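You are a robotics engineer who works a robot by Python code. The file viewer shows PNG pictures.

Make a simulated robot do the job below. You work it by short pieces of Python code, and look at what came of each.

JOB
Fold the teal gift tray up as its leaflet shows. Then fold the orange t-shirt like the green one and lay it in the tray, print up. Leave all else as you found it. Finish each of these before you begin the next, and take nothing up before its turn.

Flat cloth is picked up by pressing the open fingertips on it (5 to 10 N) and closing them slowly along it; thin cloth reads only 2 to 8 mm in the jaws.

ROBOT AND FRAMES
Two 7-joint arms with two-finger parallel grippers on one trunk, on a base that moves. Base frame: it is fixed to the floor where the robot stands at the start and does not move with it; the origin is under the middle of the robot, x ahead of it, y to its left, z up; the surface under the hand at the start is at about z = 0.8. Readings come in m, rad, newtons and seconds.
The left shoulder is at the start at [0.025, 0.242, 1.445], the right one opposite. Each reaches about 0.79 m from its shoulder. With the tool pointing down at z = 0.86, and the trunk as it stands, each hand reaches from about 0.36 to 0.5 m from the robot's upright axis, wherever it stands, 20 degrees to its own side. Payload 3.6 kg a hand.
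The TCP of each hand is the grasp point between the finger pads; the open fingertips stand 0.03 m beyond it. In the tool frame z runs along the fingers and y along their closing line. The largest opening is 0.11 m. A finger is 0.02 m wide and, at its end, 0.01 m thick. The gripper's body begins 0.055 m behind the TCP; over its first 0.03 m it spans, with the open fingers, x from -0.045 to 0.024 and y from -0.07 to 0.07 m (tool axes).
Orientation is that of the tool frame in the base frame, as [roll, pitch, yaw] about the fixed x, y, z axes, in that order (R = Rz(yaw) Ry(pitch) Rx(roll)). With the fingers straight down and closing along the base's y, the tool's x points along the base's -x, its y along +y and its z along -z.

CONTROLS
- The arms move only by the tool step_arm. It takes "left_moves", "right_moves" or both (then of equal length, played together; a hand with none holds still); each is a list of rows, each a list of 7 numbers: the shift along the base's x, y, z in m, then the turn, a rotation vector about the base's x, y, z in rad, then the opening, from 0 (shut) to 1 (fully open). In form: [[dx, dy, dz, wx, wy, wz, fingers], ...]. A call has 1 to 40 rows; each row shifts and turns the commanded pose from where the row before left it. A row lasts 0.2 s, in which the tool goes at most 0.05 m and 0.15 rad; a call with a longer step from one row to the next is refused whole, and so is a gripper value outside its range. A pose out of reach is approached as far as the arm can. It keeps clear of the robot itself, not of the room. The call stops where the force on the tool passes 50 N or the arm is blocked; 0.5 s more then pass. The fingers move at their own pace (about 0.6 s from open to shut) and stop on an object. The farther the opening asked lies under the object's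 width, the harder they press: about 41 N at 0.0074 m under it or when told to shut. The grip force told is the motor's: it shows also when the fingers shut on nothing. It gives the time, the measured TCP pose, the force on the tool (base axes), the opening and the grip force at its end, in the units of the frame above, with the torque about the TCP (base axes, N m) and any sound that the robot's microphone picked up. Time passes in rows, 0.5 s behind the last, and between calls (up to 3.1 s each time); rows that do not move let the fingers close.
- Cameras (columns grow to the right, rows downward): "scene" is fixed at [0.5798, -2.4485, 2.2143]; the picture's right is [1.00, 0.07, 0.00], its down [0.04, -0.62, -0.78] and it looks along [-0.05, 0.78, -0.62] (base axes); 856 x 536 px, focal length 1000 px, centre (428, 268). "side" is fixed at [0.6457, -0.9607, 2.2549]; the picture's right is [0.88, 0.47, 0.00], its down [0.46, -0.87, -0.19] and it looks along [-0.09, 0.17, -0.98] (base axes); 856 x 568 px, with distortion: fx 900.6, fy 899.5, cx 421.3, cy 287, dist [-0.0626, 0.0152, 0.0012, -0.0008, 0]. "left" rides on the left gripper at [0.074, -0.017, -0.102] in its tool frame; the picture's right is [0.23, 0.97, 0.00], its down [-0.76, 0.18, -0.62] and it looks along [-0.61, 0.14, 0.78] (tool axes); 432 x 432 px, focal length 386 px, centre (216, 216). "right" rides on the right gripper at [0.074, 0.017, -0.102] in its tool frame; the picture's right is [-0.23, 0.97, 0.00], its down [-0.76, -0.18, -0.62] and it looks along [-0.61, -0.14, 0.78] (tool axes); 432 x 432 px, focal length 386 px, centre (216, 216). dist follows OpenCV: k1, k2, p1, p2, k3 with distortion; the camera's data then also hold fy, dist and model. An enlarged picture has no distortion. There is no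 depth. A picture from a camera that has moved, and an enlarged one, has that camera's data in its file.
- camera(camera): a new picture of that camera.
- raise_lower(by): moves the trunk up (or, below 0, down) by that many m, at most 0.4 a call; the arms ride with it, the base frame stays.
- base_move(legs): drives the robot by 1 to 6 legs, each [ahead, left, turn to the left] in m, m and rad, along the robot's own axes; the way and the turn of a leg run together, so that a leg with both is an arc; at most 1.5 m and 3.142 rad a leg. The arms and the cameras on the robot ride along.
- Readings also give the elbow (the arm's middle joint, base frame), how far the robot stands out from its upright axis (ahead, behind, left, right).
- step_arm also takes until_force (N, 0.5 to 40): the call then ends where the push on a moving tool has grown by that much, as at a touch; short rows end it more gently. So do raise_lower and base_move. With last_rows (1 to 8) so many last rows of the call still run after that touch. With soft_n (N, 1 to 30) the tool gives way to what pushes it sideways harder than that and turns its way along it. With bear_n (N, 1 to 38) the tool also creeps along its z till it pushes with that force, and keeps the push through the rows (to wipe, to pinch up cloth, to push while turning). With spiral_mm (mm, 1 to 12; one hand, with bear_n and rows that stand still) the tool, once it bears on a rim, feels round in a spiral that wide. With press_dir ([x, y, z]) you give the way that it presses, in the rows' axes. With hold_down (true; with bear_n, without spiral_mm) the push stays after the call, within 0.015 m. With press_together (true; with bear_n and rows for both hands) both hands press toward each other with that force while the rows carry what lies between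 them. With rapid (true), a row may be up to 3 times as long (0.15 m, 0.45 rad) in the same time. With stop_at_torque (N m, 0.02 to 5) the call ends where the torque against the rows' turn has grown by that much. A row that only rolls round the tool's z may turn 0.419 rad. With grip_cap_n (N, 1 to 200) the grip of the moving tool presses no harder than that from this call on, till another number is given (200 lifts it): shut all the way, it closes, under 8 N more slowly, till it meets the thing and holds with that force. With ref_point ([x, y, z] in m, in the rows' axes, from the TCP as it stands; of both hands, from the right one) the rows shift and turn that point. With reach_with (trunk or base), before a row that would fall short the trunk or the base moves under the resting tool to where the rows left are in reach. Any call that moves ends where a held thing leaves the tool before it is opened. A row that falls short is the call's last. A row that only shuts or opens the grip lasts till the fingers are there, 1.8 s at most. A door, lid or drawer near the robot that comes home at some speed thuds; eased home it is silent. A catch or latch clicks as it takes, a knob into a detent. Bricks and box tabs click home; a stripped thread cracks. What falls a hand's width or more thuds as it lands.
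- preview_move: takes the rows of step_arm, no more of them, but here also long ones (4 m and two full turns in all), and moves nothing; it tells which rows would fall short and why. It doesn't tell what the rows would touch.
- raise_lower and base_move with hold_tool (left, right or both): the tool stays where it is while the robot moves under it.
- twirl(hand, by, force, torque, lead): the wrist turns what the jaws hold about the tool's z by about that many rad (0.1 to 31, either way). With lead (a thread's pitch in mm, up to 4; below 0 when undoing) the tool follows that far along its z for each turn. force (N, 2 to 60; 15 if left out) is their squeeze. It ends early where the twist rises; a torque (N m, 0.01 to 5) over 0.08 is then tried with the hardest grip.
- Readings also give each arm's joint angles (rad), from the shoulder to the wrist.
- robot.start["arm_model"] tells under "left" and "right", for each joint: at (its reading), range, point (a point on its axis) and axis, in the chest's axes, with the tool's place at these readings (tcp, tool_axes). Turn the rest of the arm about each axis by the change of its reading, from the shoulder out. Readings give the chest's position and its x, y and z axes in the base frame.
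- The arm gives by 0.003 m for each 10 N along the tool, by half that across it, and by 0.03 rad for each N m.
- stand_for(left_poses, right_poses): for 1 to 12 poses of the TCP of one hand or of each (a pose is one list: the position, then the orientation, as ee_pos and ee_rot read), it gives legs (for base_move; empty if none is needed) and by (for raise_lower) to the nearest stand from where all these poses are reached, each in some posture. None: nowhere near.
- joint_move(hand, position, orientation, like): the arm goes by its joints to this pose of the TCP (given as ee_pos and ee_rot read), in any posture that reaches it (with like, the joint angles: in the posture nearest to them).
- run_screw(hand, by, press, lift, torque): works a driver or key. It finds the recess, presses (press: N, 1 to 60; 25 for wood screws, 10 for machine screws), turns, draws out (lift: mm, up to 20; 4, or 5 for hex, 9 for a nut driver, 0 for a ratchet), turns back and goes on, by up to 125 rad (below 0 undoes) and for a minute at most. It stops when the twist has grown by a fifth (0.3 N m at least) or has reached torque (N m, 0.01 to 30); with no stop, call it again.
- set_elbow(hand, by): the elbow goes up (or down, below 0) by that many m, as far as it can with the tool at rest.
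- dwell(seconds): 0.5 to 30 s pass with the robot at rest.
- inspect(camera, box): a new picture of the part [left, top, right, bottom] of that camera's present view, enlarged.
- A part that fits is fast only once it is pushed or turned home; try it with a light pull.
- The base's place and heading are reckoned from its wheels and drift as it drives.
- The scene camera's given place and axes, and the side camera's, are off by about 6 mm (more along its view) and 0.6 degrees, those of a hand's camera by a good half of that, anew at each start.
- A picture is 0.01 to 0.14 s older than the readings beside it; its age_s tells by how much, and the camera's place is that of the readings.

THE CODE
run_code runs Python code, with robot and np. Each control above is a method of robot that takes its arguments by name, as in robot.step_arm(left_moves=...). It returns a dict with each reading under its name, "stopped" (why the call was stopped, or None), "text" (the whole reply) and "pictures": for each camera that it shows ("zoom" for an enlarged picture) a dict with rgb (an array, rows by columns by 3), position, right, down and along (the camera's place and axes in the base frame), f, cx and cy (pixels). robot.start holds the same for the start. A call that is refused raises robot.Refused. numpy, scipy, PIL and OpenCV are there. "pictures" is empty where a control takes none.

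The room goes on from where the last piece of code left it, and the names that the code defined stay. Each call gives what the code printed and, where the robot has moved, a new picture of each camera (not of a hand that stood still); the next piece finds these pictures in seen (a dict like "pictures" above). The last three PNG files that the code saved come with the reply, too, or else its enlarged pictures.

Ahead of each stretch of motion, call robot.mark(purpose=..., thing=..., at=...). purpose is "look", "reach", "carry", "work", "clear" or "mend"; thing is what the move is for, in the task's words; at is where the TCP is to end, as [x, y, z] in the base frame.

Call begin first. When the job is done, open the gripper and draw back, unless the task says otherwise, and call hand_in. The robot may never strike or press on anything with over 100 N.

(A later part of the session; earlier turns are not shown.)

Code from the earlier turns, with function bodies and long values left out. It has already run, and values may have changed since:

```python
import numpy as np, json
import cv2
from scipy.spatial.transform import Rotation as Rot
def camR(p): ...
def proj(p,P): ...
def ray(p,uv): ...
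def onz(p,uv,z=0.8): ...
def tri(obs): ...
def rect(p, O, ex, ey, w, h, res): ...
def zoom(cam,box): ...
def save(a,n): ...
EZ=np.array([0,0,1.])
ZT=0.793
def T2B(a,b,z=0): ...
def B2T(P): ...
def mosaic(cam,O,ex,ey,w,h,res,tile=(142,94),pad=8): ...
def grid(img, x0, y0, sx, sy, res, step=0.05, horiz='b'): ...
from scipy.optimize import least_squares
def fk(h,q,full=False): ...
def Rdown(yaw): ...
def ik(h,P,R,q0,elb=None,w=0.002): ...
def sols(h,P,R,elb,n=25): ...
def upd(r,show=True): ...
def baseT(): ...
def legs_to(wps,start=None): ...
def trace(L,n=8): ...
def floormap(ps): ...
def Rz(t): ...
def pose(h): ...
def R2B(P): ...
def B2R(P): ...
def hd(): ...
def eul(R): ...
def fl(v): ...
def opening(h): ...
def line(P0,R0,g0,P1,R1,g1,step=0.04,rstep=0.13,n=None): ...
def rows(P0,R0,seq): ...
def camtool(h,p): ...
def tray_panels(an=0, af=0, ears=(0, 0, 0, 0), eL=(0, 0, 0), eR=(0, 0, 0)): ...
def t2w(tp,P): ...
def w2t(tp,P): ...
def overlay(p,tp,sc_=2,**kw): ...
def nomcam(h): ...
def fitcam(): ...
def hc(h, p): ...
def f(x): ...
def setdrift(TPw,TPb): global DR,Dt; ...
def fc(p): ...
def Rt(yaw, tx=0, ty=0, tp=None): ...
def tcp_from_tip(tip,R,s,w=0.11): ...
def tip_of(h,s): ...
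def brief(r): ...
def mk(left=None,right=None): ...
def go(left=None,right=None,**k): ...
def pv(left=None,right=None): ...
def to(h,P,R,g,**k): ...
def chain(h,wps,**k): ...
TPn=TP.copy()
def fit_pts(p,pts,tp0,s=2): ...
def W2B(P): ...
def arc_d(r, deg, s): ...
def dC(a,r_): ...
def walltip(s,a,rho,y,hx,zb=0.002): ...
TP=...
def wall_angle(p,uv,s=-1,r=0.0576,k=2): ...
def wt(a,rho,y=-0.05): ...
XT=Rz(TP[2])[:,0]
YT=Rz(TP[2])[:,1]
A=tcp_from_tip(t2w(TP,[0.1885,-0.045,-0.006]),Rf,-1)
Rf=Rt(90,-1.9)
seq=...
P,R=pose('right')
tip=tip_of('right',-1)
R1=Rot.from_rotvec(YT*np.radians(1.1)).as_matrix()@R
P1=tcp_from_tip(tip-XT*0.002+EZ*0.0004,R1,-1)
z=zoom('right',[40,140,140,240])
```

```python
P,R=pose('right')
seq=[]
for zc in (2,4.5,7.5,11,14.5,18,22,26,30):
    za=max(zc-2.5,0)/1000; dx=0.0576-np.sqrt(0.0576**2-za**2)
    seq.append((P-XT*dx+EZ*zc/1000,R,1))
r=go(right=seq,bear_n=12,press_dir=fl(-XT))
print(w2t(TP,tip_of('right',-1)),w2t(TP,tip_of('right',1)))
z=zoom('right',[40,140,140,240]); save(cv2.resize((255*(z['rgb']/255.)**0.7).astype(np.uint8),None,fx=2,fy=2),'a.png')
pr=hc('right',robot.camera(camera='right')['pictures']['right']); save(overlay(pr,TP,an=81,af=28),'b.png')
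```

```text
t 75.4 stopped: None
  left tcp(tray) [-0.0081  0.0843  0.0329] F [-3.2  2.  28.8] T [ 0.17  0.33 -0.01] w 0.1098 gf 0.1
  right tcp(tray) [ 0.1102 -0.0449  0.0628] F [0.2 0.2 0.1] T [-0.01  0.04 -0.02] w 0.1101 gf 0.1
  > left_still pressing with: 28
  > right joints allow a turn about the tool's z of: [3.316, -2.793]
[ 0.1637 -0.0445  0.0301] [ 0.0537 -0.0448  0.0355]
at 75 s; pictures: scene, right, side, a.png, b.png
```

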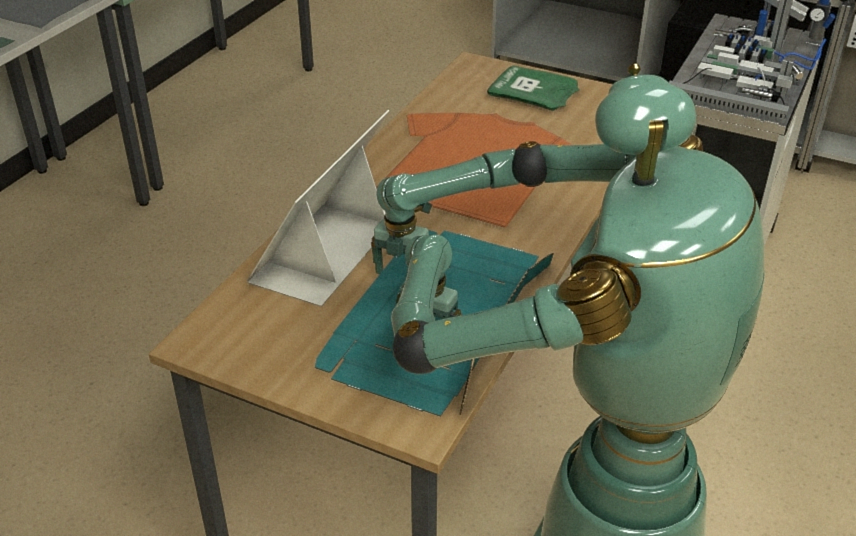

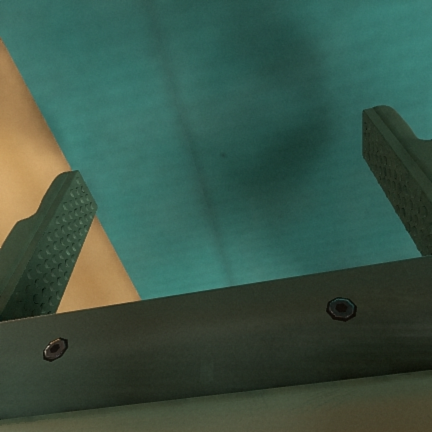

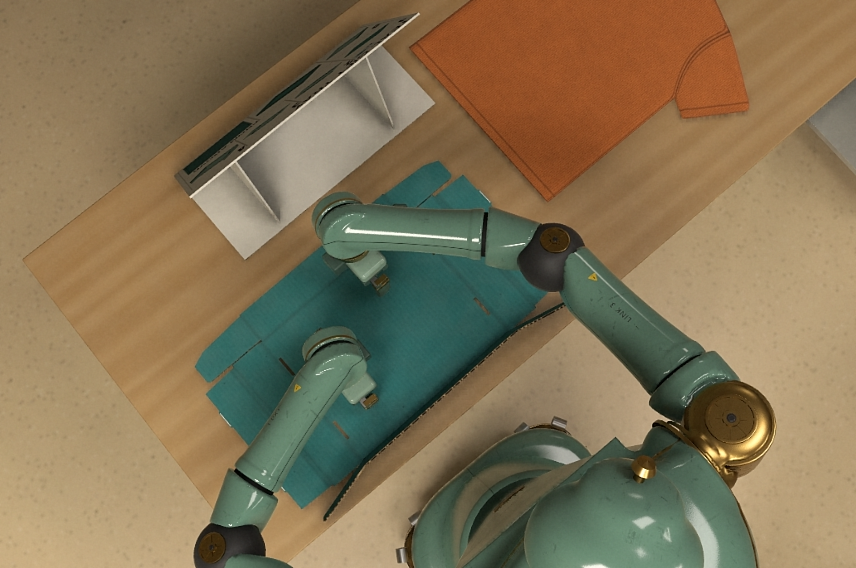

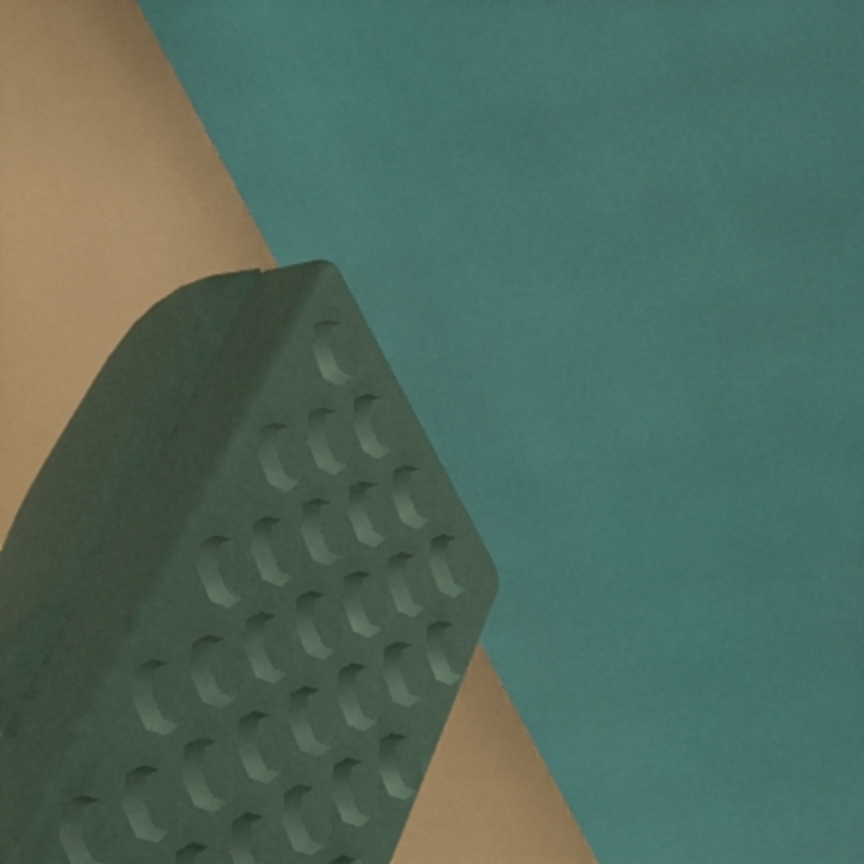

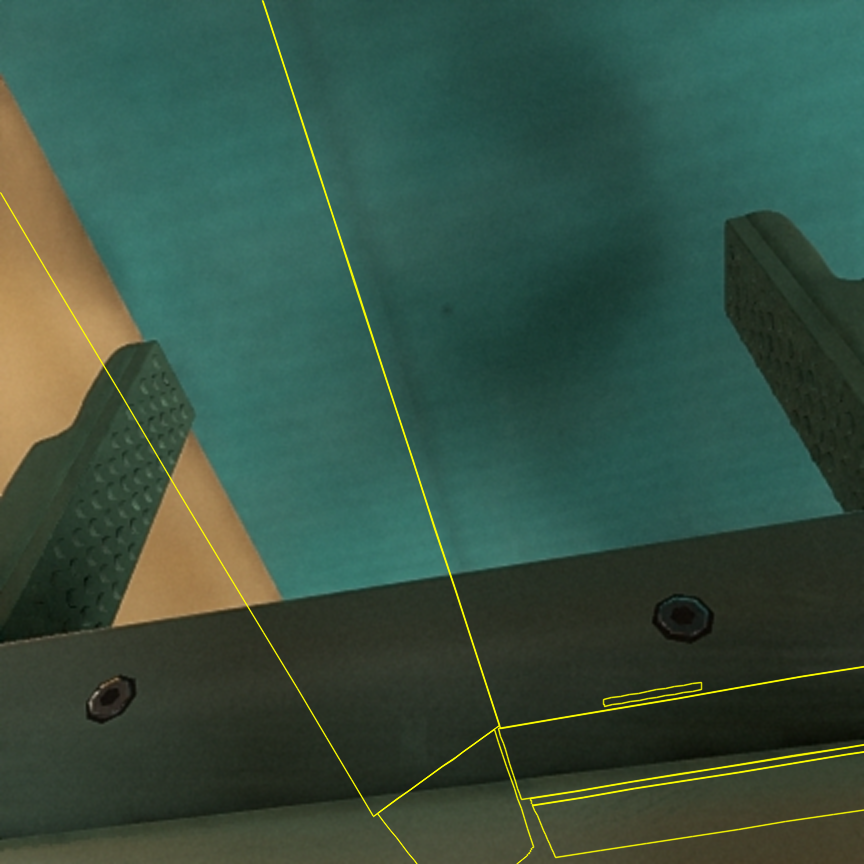

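```python
zs=fc(zoom('side',[150,150,580,540])); save(overlay(zs,TP,an=81),'a.png')
zc=fc(zoom('scene',[300,300,443,390])); save(overlay(zc,TP,an=81),'b.png')
```

```text
at 75 s; pictures: a.png, b.png
```

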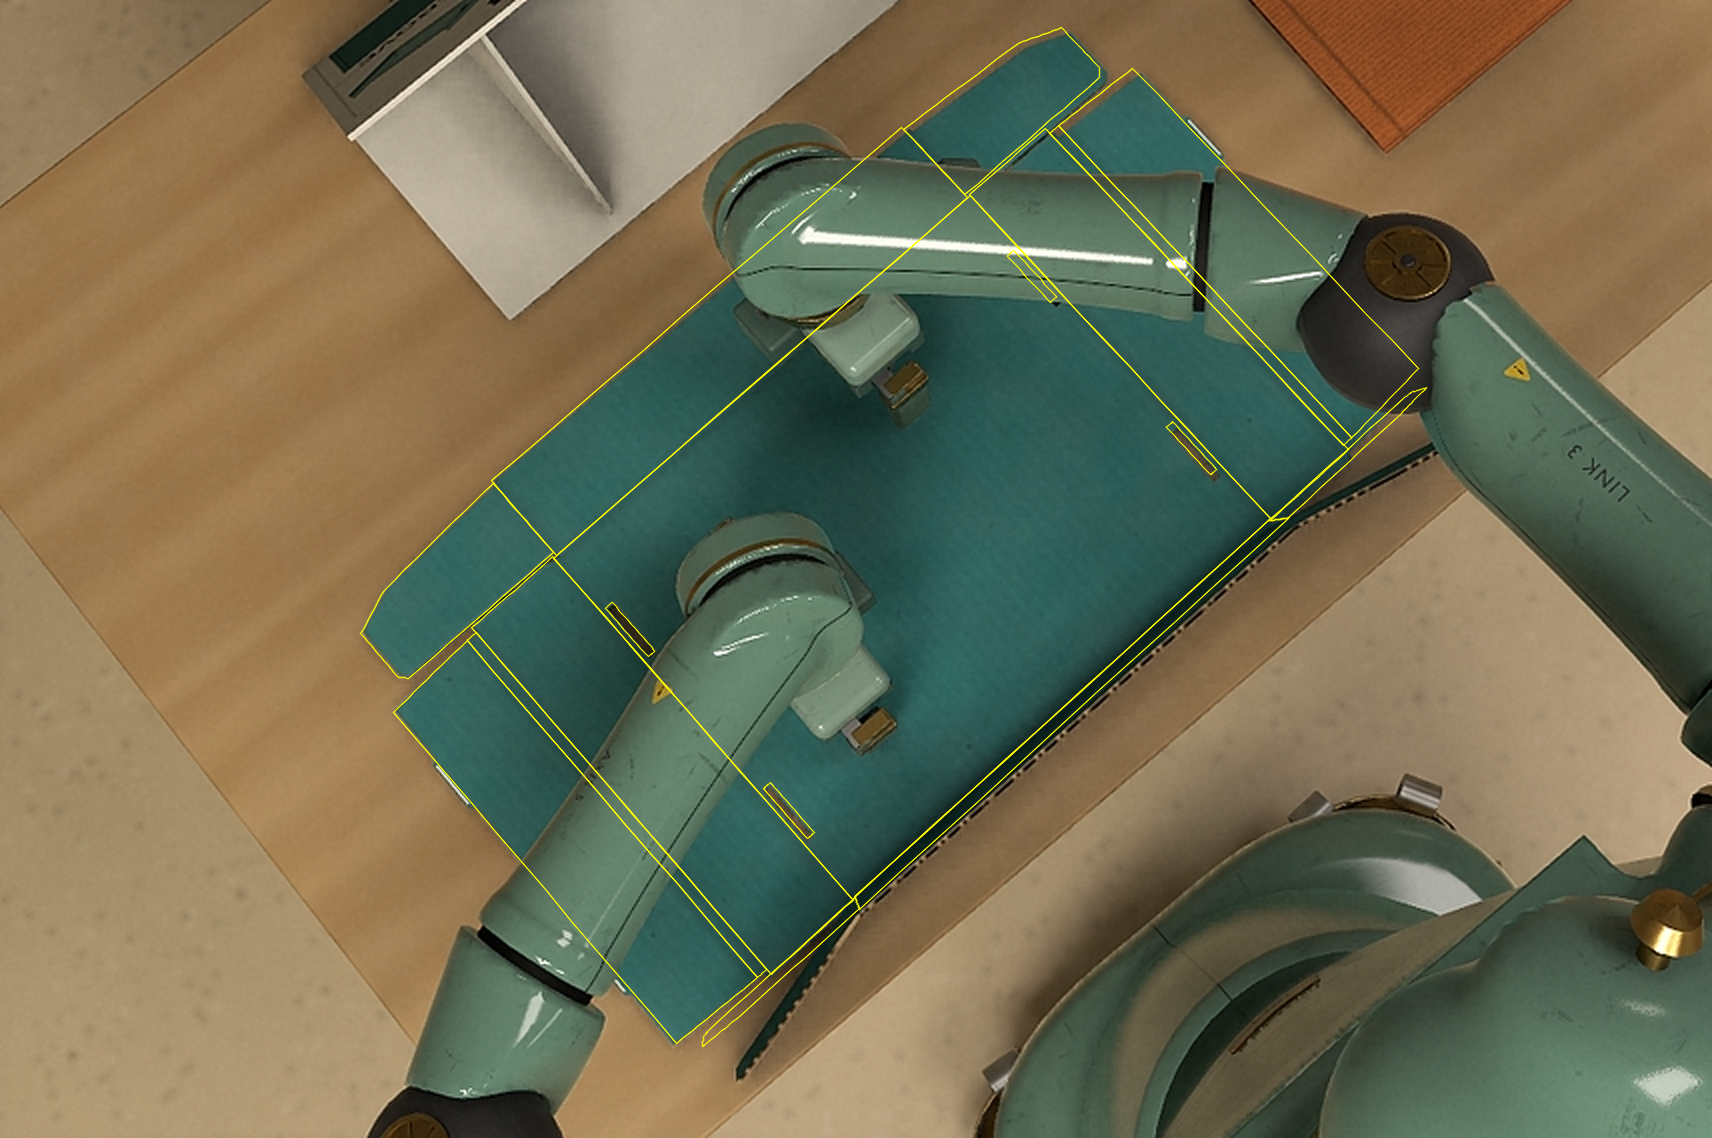

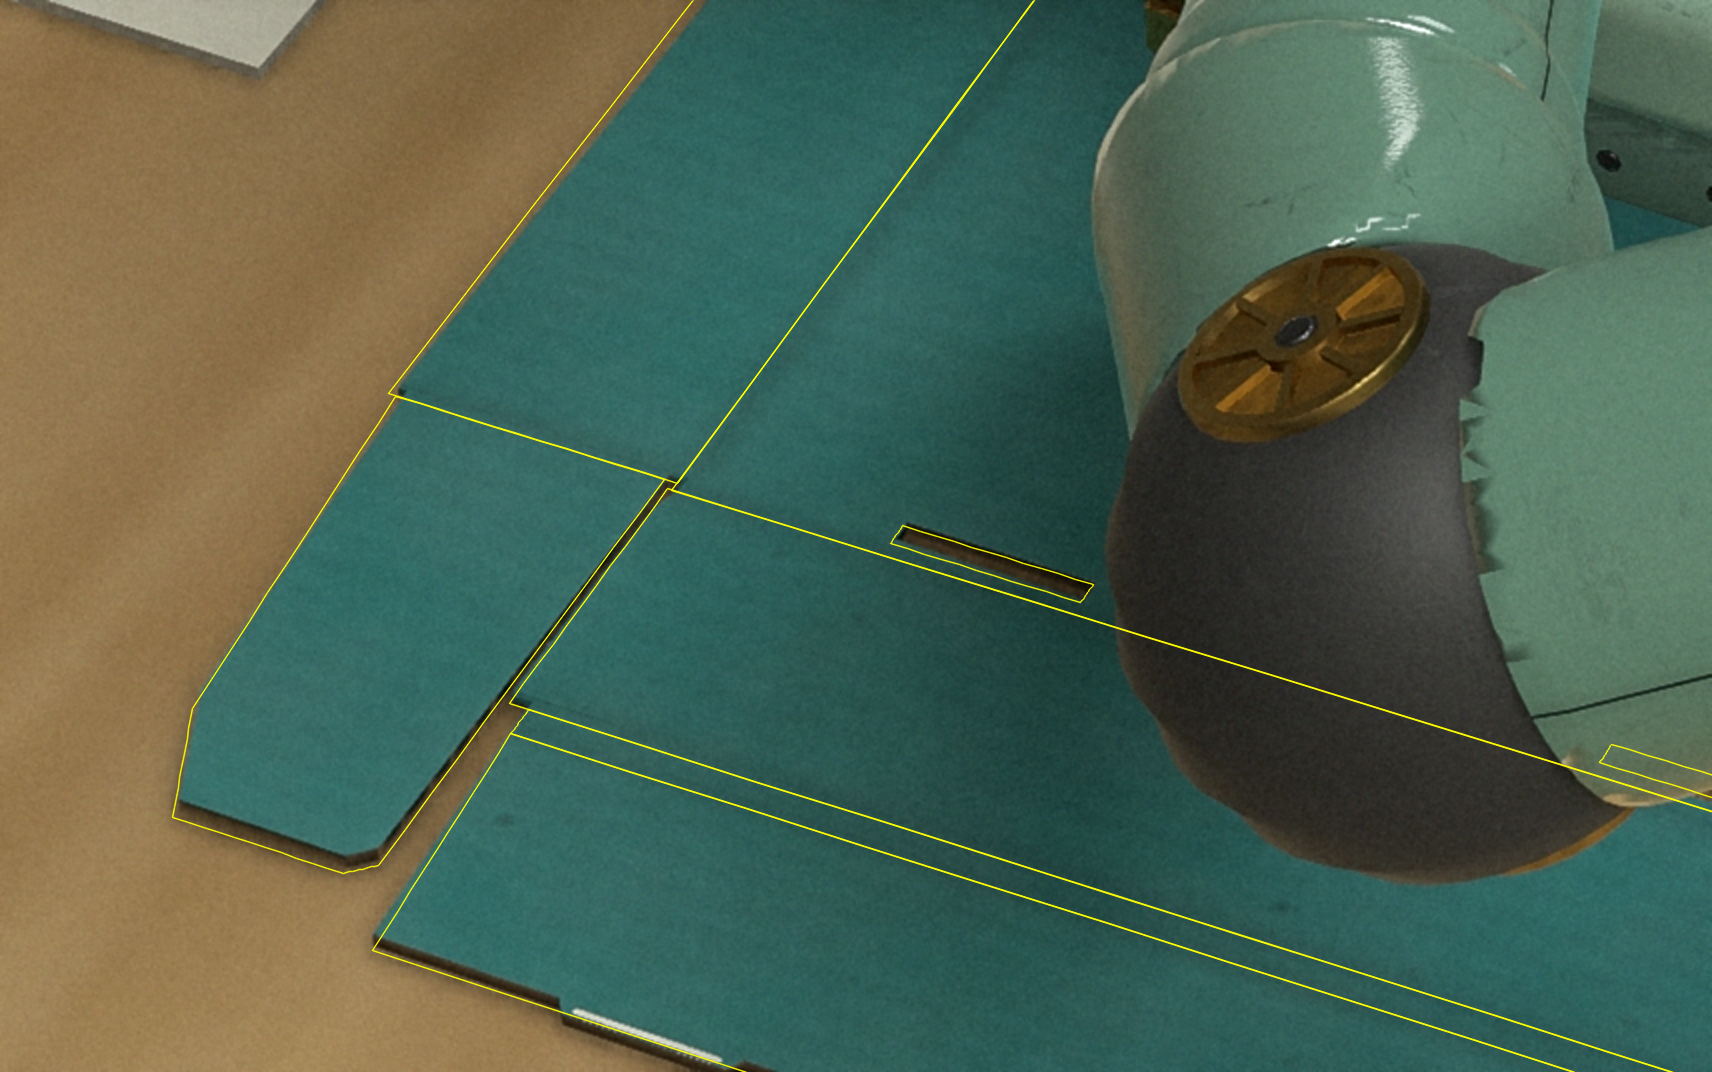

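```python
TP=fit_pts(zs,[((1195,455),(-.0678,-.1523,0)),((789,810),(-.0678,.1523,0)),((630,629),(.0678,.1523,0)),((1142,74),(.1212,-.2803,0)),((395,710),(.1212,.2803,0)),((674,1041),(-.1212,.2803,0))],TP)
print(TP); XT=Rz(TP[2])[:,0]; YT=Rz(TP[2])[:,1]
for uv in ((0,75),(110,290),(281,600)): print(w2t(TP,onz(pr,np.array(uv)/2-0.25,TP[3]+0.004)))
print(wall_angle(zs,(1000,797)),wall_angle(zs,(1200,612)))
def Rw(yaw,tx,ty,dy=0):
    # yawed by dy about the vertical after leaning
    return Rz(np.radians(dy))@Rt(yaw,tx,ty)
for dy in (3,):
    Rf=Rw(90,-2.4,0,dy)
    print([(Rz(-TP[2])@Rf@np.array([x,-0.055,0.03])).round(4) for x in (0.01,-0.01)])
Rf=Rw(90,-2.4,0,3)
seq=[(tcp_from_tip(t2w(TP,p),Rf,-1),Rf,1) for p in ([0.180,-0.043,0.025],[0.189,-0.042,0.014],[0.189,-0.042,0.005],[0.1875,-0.042,0.0008],[0.1845,-0.042,0.0003])]
robot.mark(purpose='mend',thing='teal gift tray far long wall',at=fl(seq[-1][0]))
r=go(right=seq)
print(w2t(TP,tip_of('right',-1)),w2t(TP,tip_of('right',1)))
def padzoom(h='right',box=[40,140,140,240],n='a.png'):
    z=zoom(h,box); save(cv2.resize((255*(z['rgb']/255.)**0.7).astype(np.uint8),None,fx=2,fy=2),n)
padzoom()
```

```text
res [ 0.3 -0.6 -0.3  0.9  1.  -0.2 -0.3 -0.5 -0.2 -0.9 -0.4  1. ]
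[ 0.513  -0.8024  2.7604  0.797 ]
[ 0.1824 -0.0997  0.004 ]
[ 0.1834 -0.0534  0.004 ]
[0.1821 0.0588 0.004 ]
[np.float64(76.0)] [np.float64(78.75)]
[array([ 0.0541, -0.0072, -0.0323]), array([ 0.0531,  0.0128, -0.0323])]
t 76.6 stopped: None
  left tcp(tray) [-0.007   0.0844  0.0329] F [-3.2  2.2 29. ] T [ 0.16  0.36 -0.04] w 0.1098 gf 0.1
  right tcp(tray) [ 0.1327 -0.0448  0.0341] F [3.2 0.4 4.1] T [-0.02 -0.36  0.02] w 0.1101 gf 0.2
  > left_still pressing with: 28
  > right joints allow a turn about the tool's z of: [3.491, -2.443]
[ 0.1866 -0.0423  0.0021] [ 0.0767 -0.0475  0.0061]
at 77 s; pictures: scene, right, side, a.png
```

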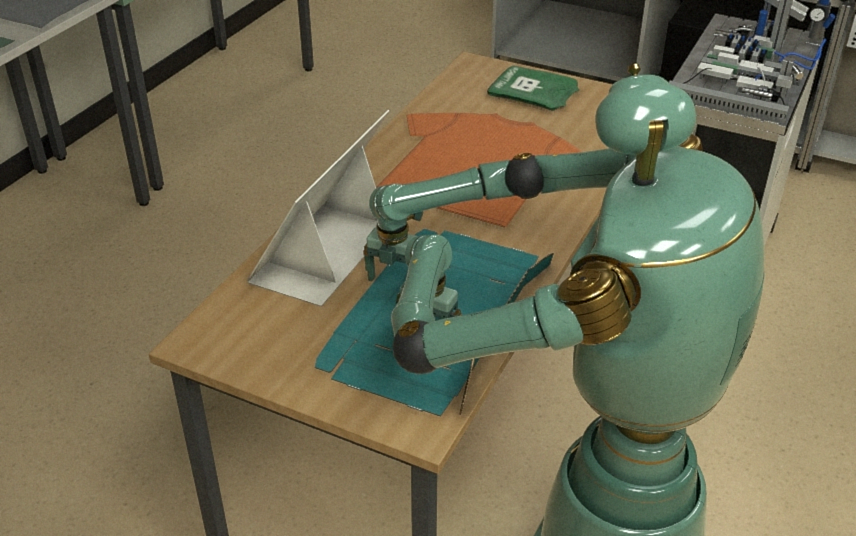

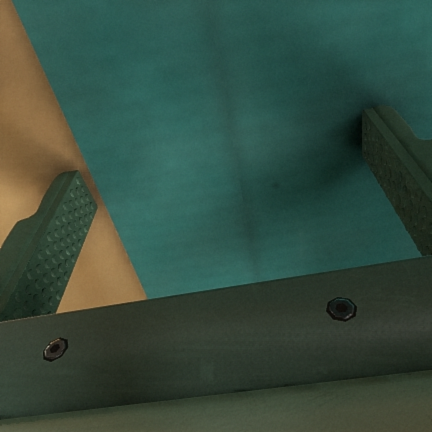

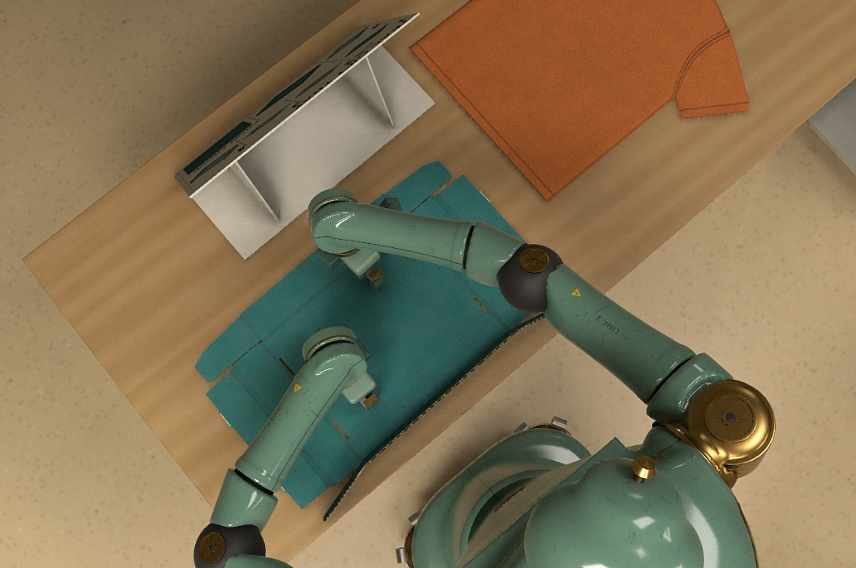

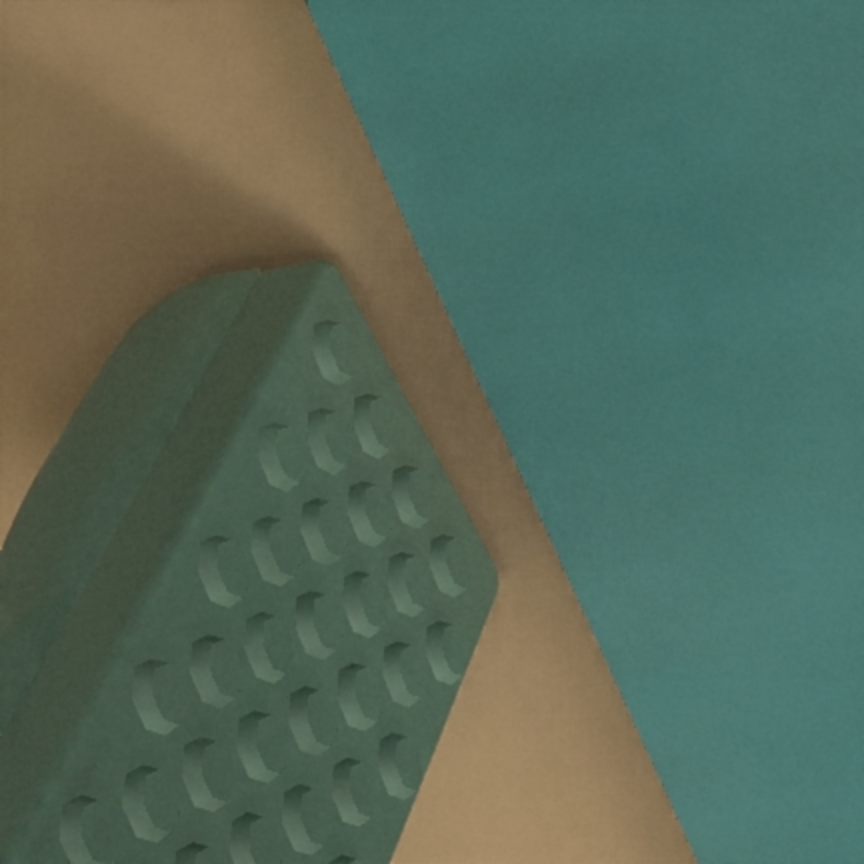

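```python
P,R=pose('right'); Bt=np.array([0.0095,-0.055,0.03]); Bw=P+R@Bt
def about(Bw,Bt,R): return (Bw-R@Bt,R,1)
dR0=lambda roll,dy,lean=0: Rz(np.radians(dy))@Rot.from_rotvec(XT*np.radians(roll)).as_matrix()@Rot.from_rotvec(YT*np.radians(lean)).as_matrix()
seq=[about(Bw-XT*0.002,Bt,dR0(0,0,0.5)@R)]*4
for i,roll in enumerate((3,7,11,15,19)):
    seq.append(about(Bw-XT*0.002+EZ*(0.0006*(i+1)),Bt,dR0(roll,0,0.5)@R))
r=go(right=seq,bear_n=12,press_dir=fl(-XT))
P,R=pose('right'); print(w2t(TP,P+R@Bt),w2t(TP,P+R@(Bt*[-1,1,1])),w2t(TP,P+R@(Bt*[1,-1,1])))
padzoom()
zc=fc(zoom('scene',[300,230,443,390])); save(zc['rgb'],'b.png')
```

```text
t 78.7 stopped: None
  left tcp(tray) [-0.0077  0.0844  0.033 ] F [-3.8 -0.3 26.7] T [ 0.13  0.28 -0.24] w 0.1098 gf 0.1
  right tcp(tray) [ 0.1262 -0.0571  0.037 ] F [ 5.9 -0.1  0.8] T [-0.04 -0.24 -0.08] w 0.1101 gf 0.2
  > left_still pressing with: 28
  > right joints allow a turn about the tool's z of: [3.665, -2.443]
[ 0.1803 -0.0532  0.0041] [ 0.1793 -0.0352  0.0101] [ 0.0705 -0.0599  0.0069]
at 79 s; pictures: scene, right, side, a.png, b.png
```

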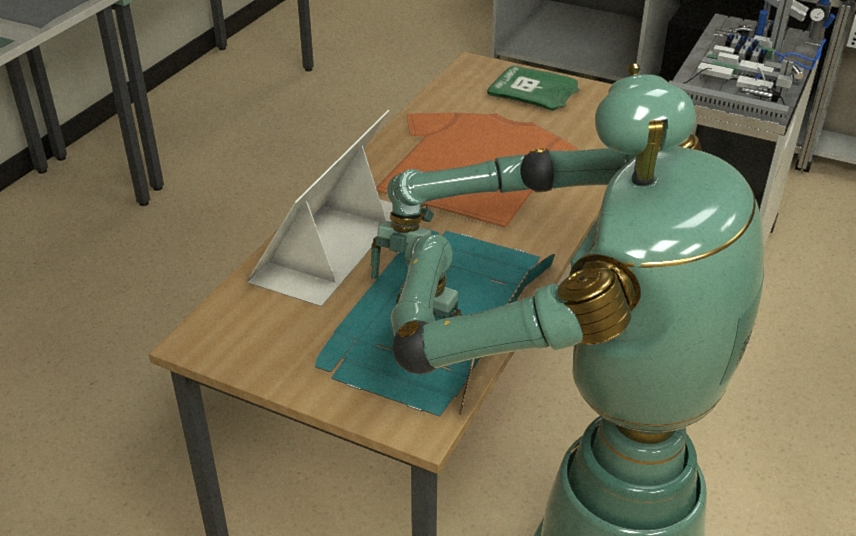

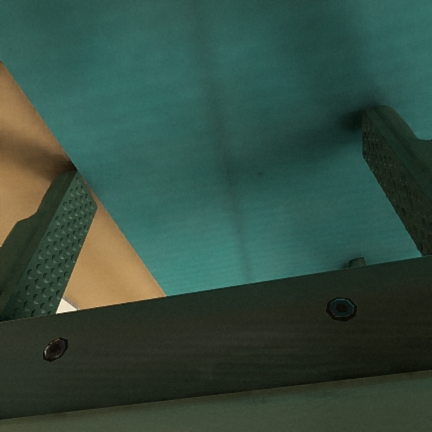

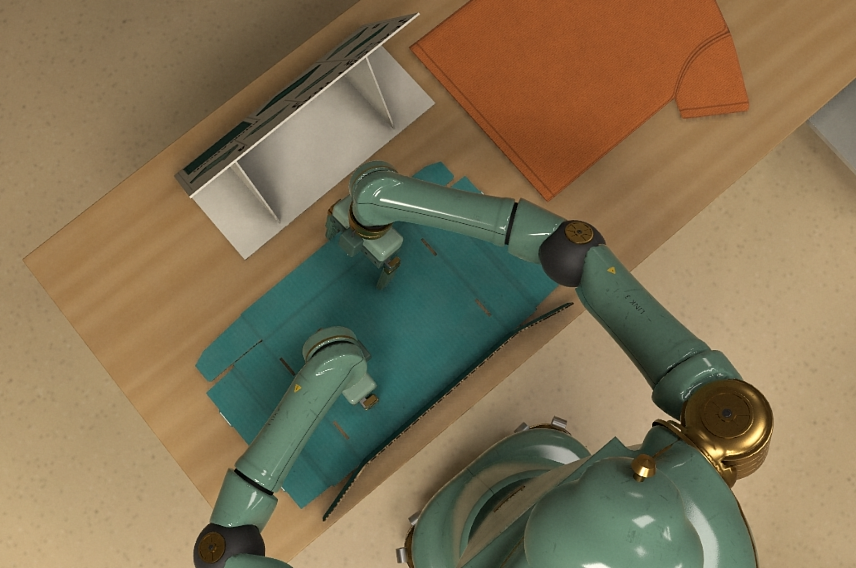

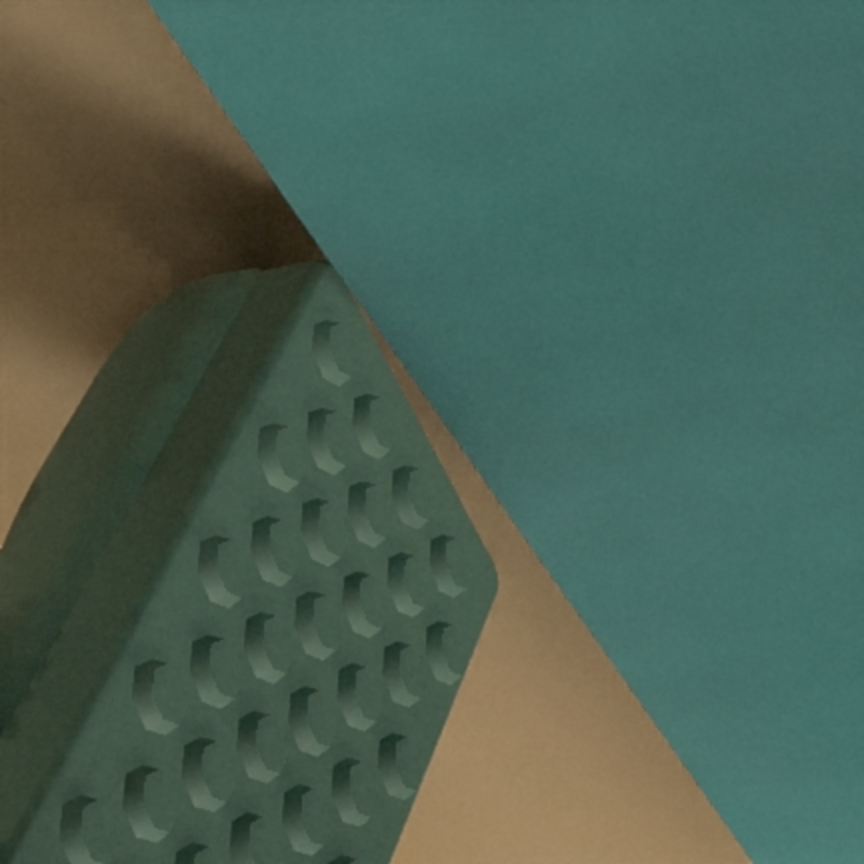

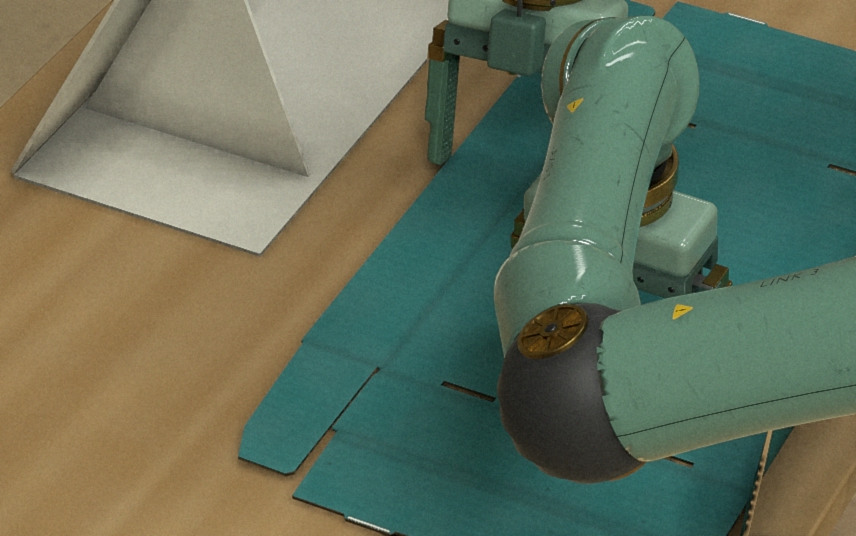

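```python
from scipy.ndimage import map_coordinates
def autofit(p,tp0,names,iters=(14,6,3),**kw):
    im=cv2.GaussianBlur(p['rgb'].astype(float),(0,0),0.8); S=im[...,1]-im[...,0]; Rr=im[...,0]
    pan=tray_panels(**kw); pts=[];nrm=[]
    for nm in names:
        poly=pan[nm]; c=poly.mean(0)
        for i in range(len(poly)):
            a,b=poly[i],poly[(i+1)%len(poly)]; L=np.linalg.norm(b-a)
            if L<0.012: continue
            t=(b-a)/L; n=((a+b)/2-c); n-=t*(n@t); n/=np.linalg.norm(n)
            if nm.startswith('slot'): n=-n
            for s in np.arange(0.004,L-0.004,0.004): pts.append(a+t*s); nrm.append(n)
    pts=np.array(pts);nrm=np.array(nrm); tp=tp0.copy()
    for w in iters:
        u=proj(p,t2w(tp,pts)); n=proj(p,t2w(tp,pts+0.001*nrm))-u; n/=np.linalg.norm(n,axis=1)[:,None]
        k=np.arange(-w,w+.01,0.25); Q=u[:,None]+k[None,:,None]*n[:,None]
        v=map_coordinates(S,[Q[...,1],Q[...,0]],order=1); rr=map_coordinates(Rr,[Q[...,1],Q[...,0]],order=1)
        idx=[];tg=[]
        for i in range(len(u)):
            c=[j for j in range(8,len(k)-8) if v[i,j]>5 and v[i,j+1]<=5 and v[i,j+8]<-8 and v[i,j-8]>20 and rr[i,j-8]<80]
            if c: j=min(c,key=lambda j:abs(k[j])); idx.append(i); tg.append(Q[i,j])
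        idx=np.array(idx);tg=np.array(tg)
        f=lambda x:((proj(p,t2w(np.r_[x,tp[3]],pts[idx]))-tg)*n[idx]).sum(1)
        s=least_squares(f,tp[:3],loss='soft_l1',f_scale=0.7); tp[:3]=s.x
    print('fit',len(idx),'med',np.median(np.abs(s.fun)).round(2),'shift',w2t(tp0,[tp[0],tp[1],tp[3]])[:2].round(4),'turn',np.degrees(tp[2]-tp0[2]).round(2))
    return tp
FLAT=['inL','inR','slotL0','slotL1','slotR0','slotR1']
def sidez(box=[150,150,580,540]): return fc(zoom('side',box))
TP=autofit(sidez(),TP,FLAT+['far','farL','farR'],iters=(14,7,5)); print(TP)
TH_TAB=TPn[2]; XW=Rz(TH_TAB)[:,0]; YW=Rz(TH_TAB)[:,1]
E0=W2B(T2B(0.947,-0.56,ZT)); print('edge',w2t(TP,E0),'holder',w2t(TP,pose('left')[0]),np.degrees(TP[2]-TH_TAB))
save(overlay(sidez(),TP,an=76),'a.png')
```

```text
fit 252 med 0.25 shift [-0.0016  0.0003] turn -0.42
[ 0.5144 -0.8033  2.753   0.797 ]
edge [-0.1758  0.0049 -0.002 ] holder [-0.0068  0.084   0.033 ] 1.2609688568478266
at 79 s; pictures: a.png
```

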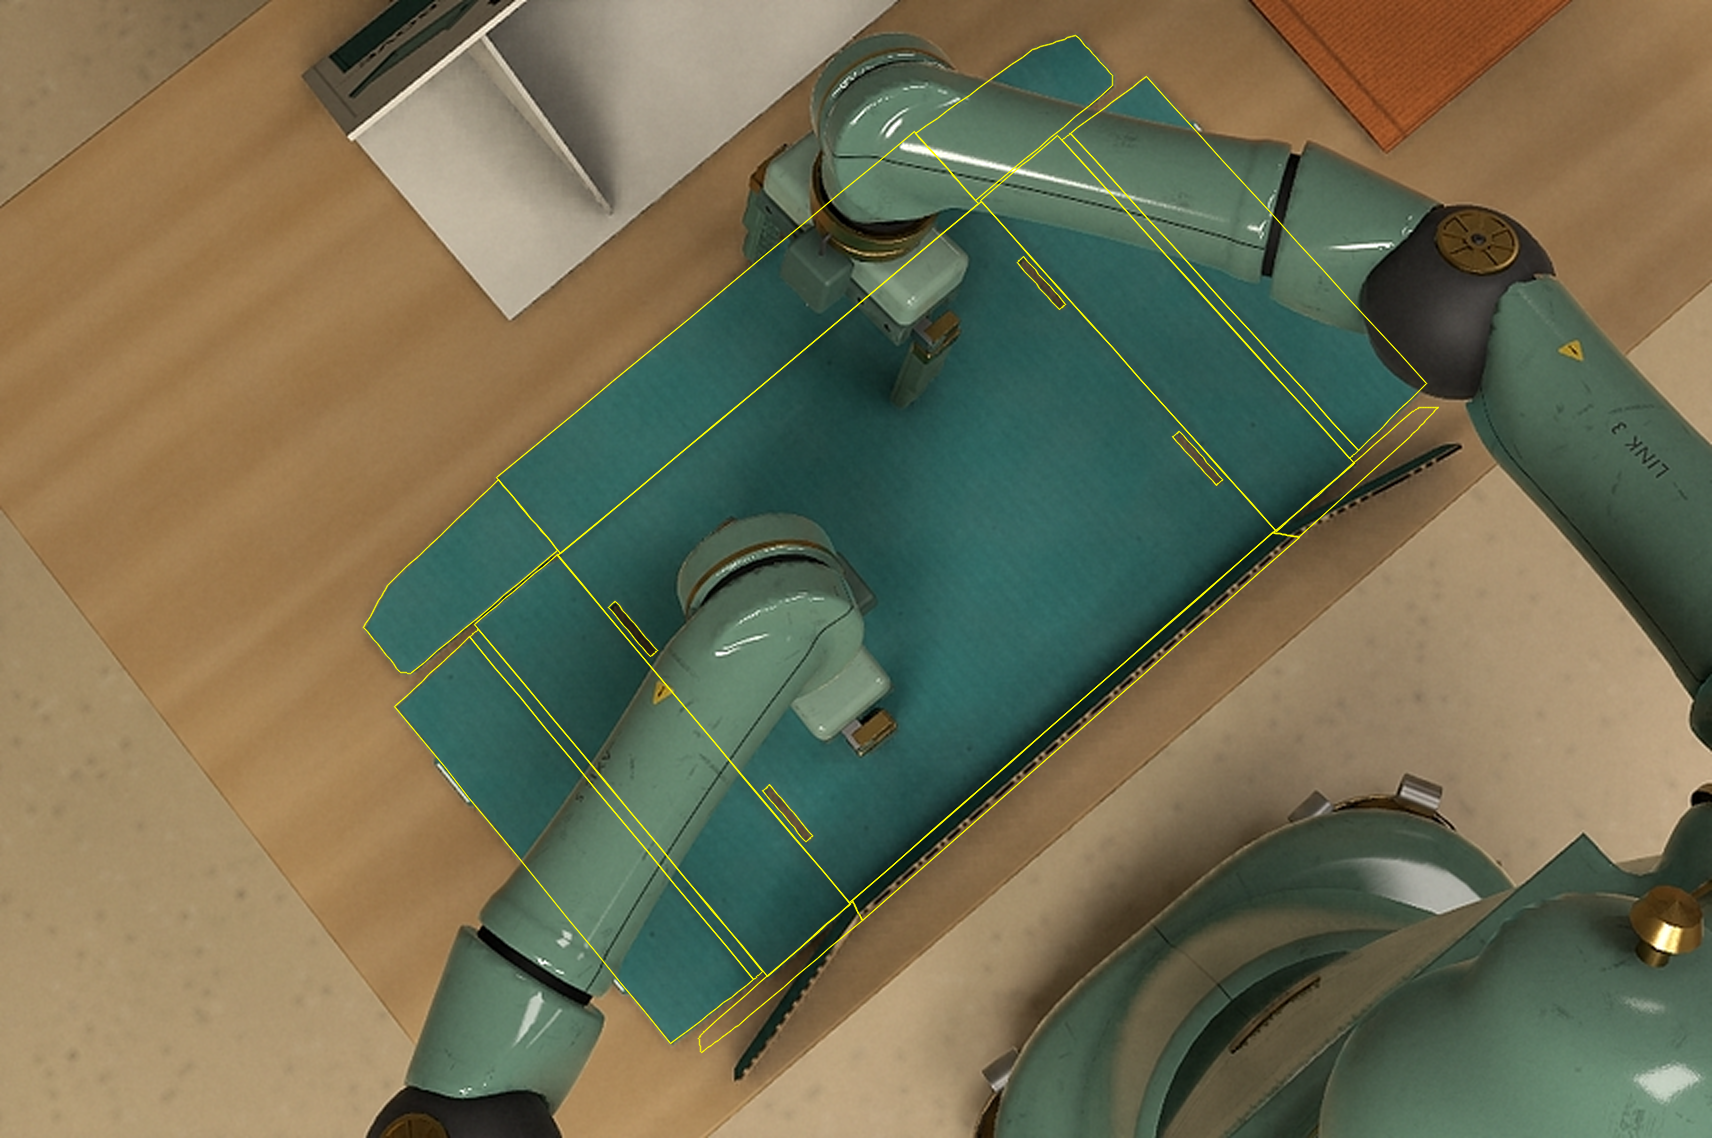

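```python
pc=fc(seen['scene'])
for uv in ((573,355),(575,385),(585,405),(600,420)):
    o,d=ray(pc,uv); o=B2R(o); d=Rz(-hd())@d; print(uv,(o+d*(0-o[1])/d[1]).round(3))
print('edge in robot frame',B2R(E0))
P,R=pose('left'); dth=TH_TAB-TP[2]
P1=P-XW*0.128; R1=Rz(dth)@R
TPd=TP.copy(); TPd[2]=TH_TAB; TPd[:2]=(P1+Rz(dth)@(np.r_[TP[:2],P[2]]-P))[:2]
print('edge in new tray frame',w2t(TPd,E0))
piv=t2w(TPd,[w2t(TPd,E0)[0],0.084,0.001])
def rock(P,R,deg):
    Q=Rot.from_rotvec(-YW*np.radians(deg)).as_matrix(); return (piv+Q@(P-piv),Q@R,1)
Lseq=line(P,R,1,P1,R1,1,n=7)+[rock(P1,R1,a) for a in (2,4.5,6.5)]
Rr=Rt(90,-30,tp=TPd)
Rw0=tcp_from_tip(t2w(TPd,[0.200,-0.045,0.022]),Rr,-1)
Rseq=chain('right',[(pose('right')[0]+XT*0.004+EZ*0.004,pose('right')[1],1),(pose('right')[0]-XT*0.02+EZ*0.03,Rt(90,-7,13),1),(Rw0,Rr,1)],step=0.03)
pv(right=Rseq); pv(left=Lseq); print(len(Rseq))
```

```text
(573, 355) [0.166 0.    0.811]
(575, 385) [0.154 0.    0.73 ]
(585, 405) [0.127 0.    0.683]
(600, 420) [0.091 0.    0.655]
edge in robot frame [ 0.2913 -0.0139  0.795 ]
edge in new tray frame [-0.046   0.0012 -0.002 ]
every row is in reach
every row is in reach
7
at 79 s; pictures: scene, side
```

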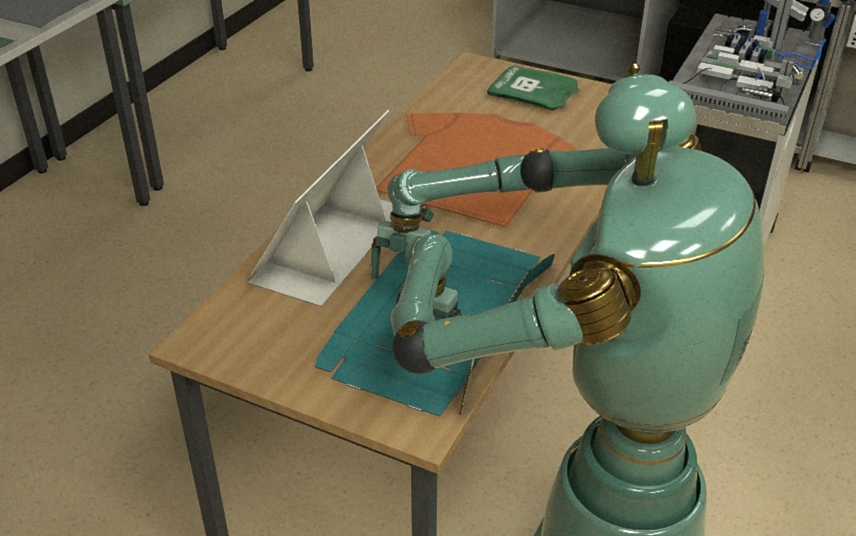

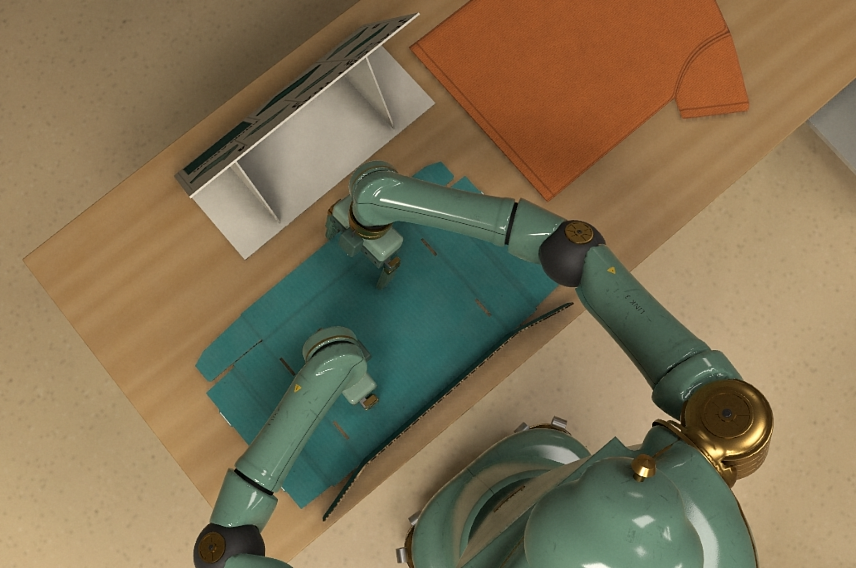

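```python
robot.mark(purpose='mend',thing='teal gift tray far long wall',at=fl(Rw0))
r=go(right=Rseq)
robot.mark(purpose='work',thing='teal gift tray',at=fl(Lseq[-1][0]))
r=go(left=Lseq[:7],bear_n=16,hold_down=True)
TP=autofit(sidez([170,190,600,568]),TPd,FLAT+['far','farL','farR'],iters=(14,7,5))
print('edge',w2t(TP,E0),'holder',w2t(TP,pose('left')[0]),w2t(TP,tip_of('left',-1)),np.degrees(TP[2]-TH_TAB))
save(overlay(sidez([170,190,600,568]),TP,an=78),'a.png')
```

```text
t 80.6 stopped: None
  left tcp(tray) [-0.0067  0.0839  0.033 ] F [-3.3  3.  29. ] T [ 0.16  0.32 -0.26] w 0.1098 gf 0.1
  right tcp(tray) [ 0.0341 -0.0451  0.0752] F [0.1 0.1 0.2] T [-0.01 -0.    0.01] w 0.1101 gf 0.1
  > left_still pressing with: 28
  > right joints allow a turn about the tool's z of: [3.142, -3.316]
t 82.5 stopped: None
  left tcp(tray) [-0.1318  0.0886  0.0335] F [ 4.4  0.2 16.6] T [0.14 0.25 0.03] w 0.1095 gf 0.1
  right tcp(tray) [ 0.0356 -0.045   0.0742] F [0.  0.2 0.1] T [-0.03  0.02  0.03] w 0.1101 gf 0.0
  > left_still pressing with: 16
  > left joints allow a turn about the tool's z of: [3.665, -2.269]
fit 232 med 0.24 shift [0.0042 0.0015] turn 0.63
edge [-0.0502  0.0002 -0.002 ] holder [-0.0071  0.0844  0.0335] [-0.0619  0.0859  0.0035] 0.6312168854750089
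at 82 s; pictures: scene, right, left, side, a.png
```

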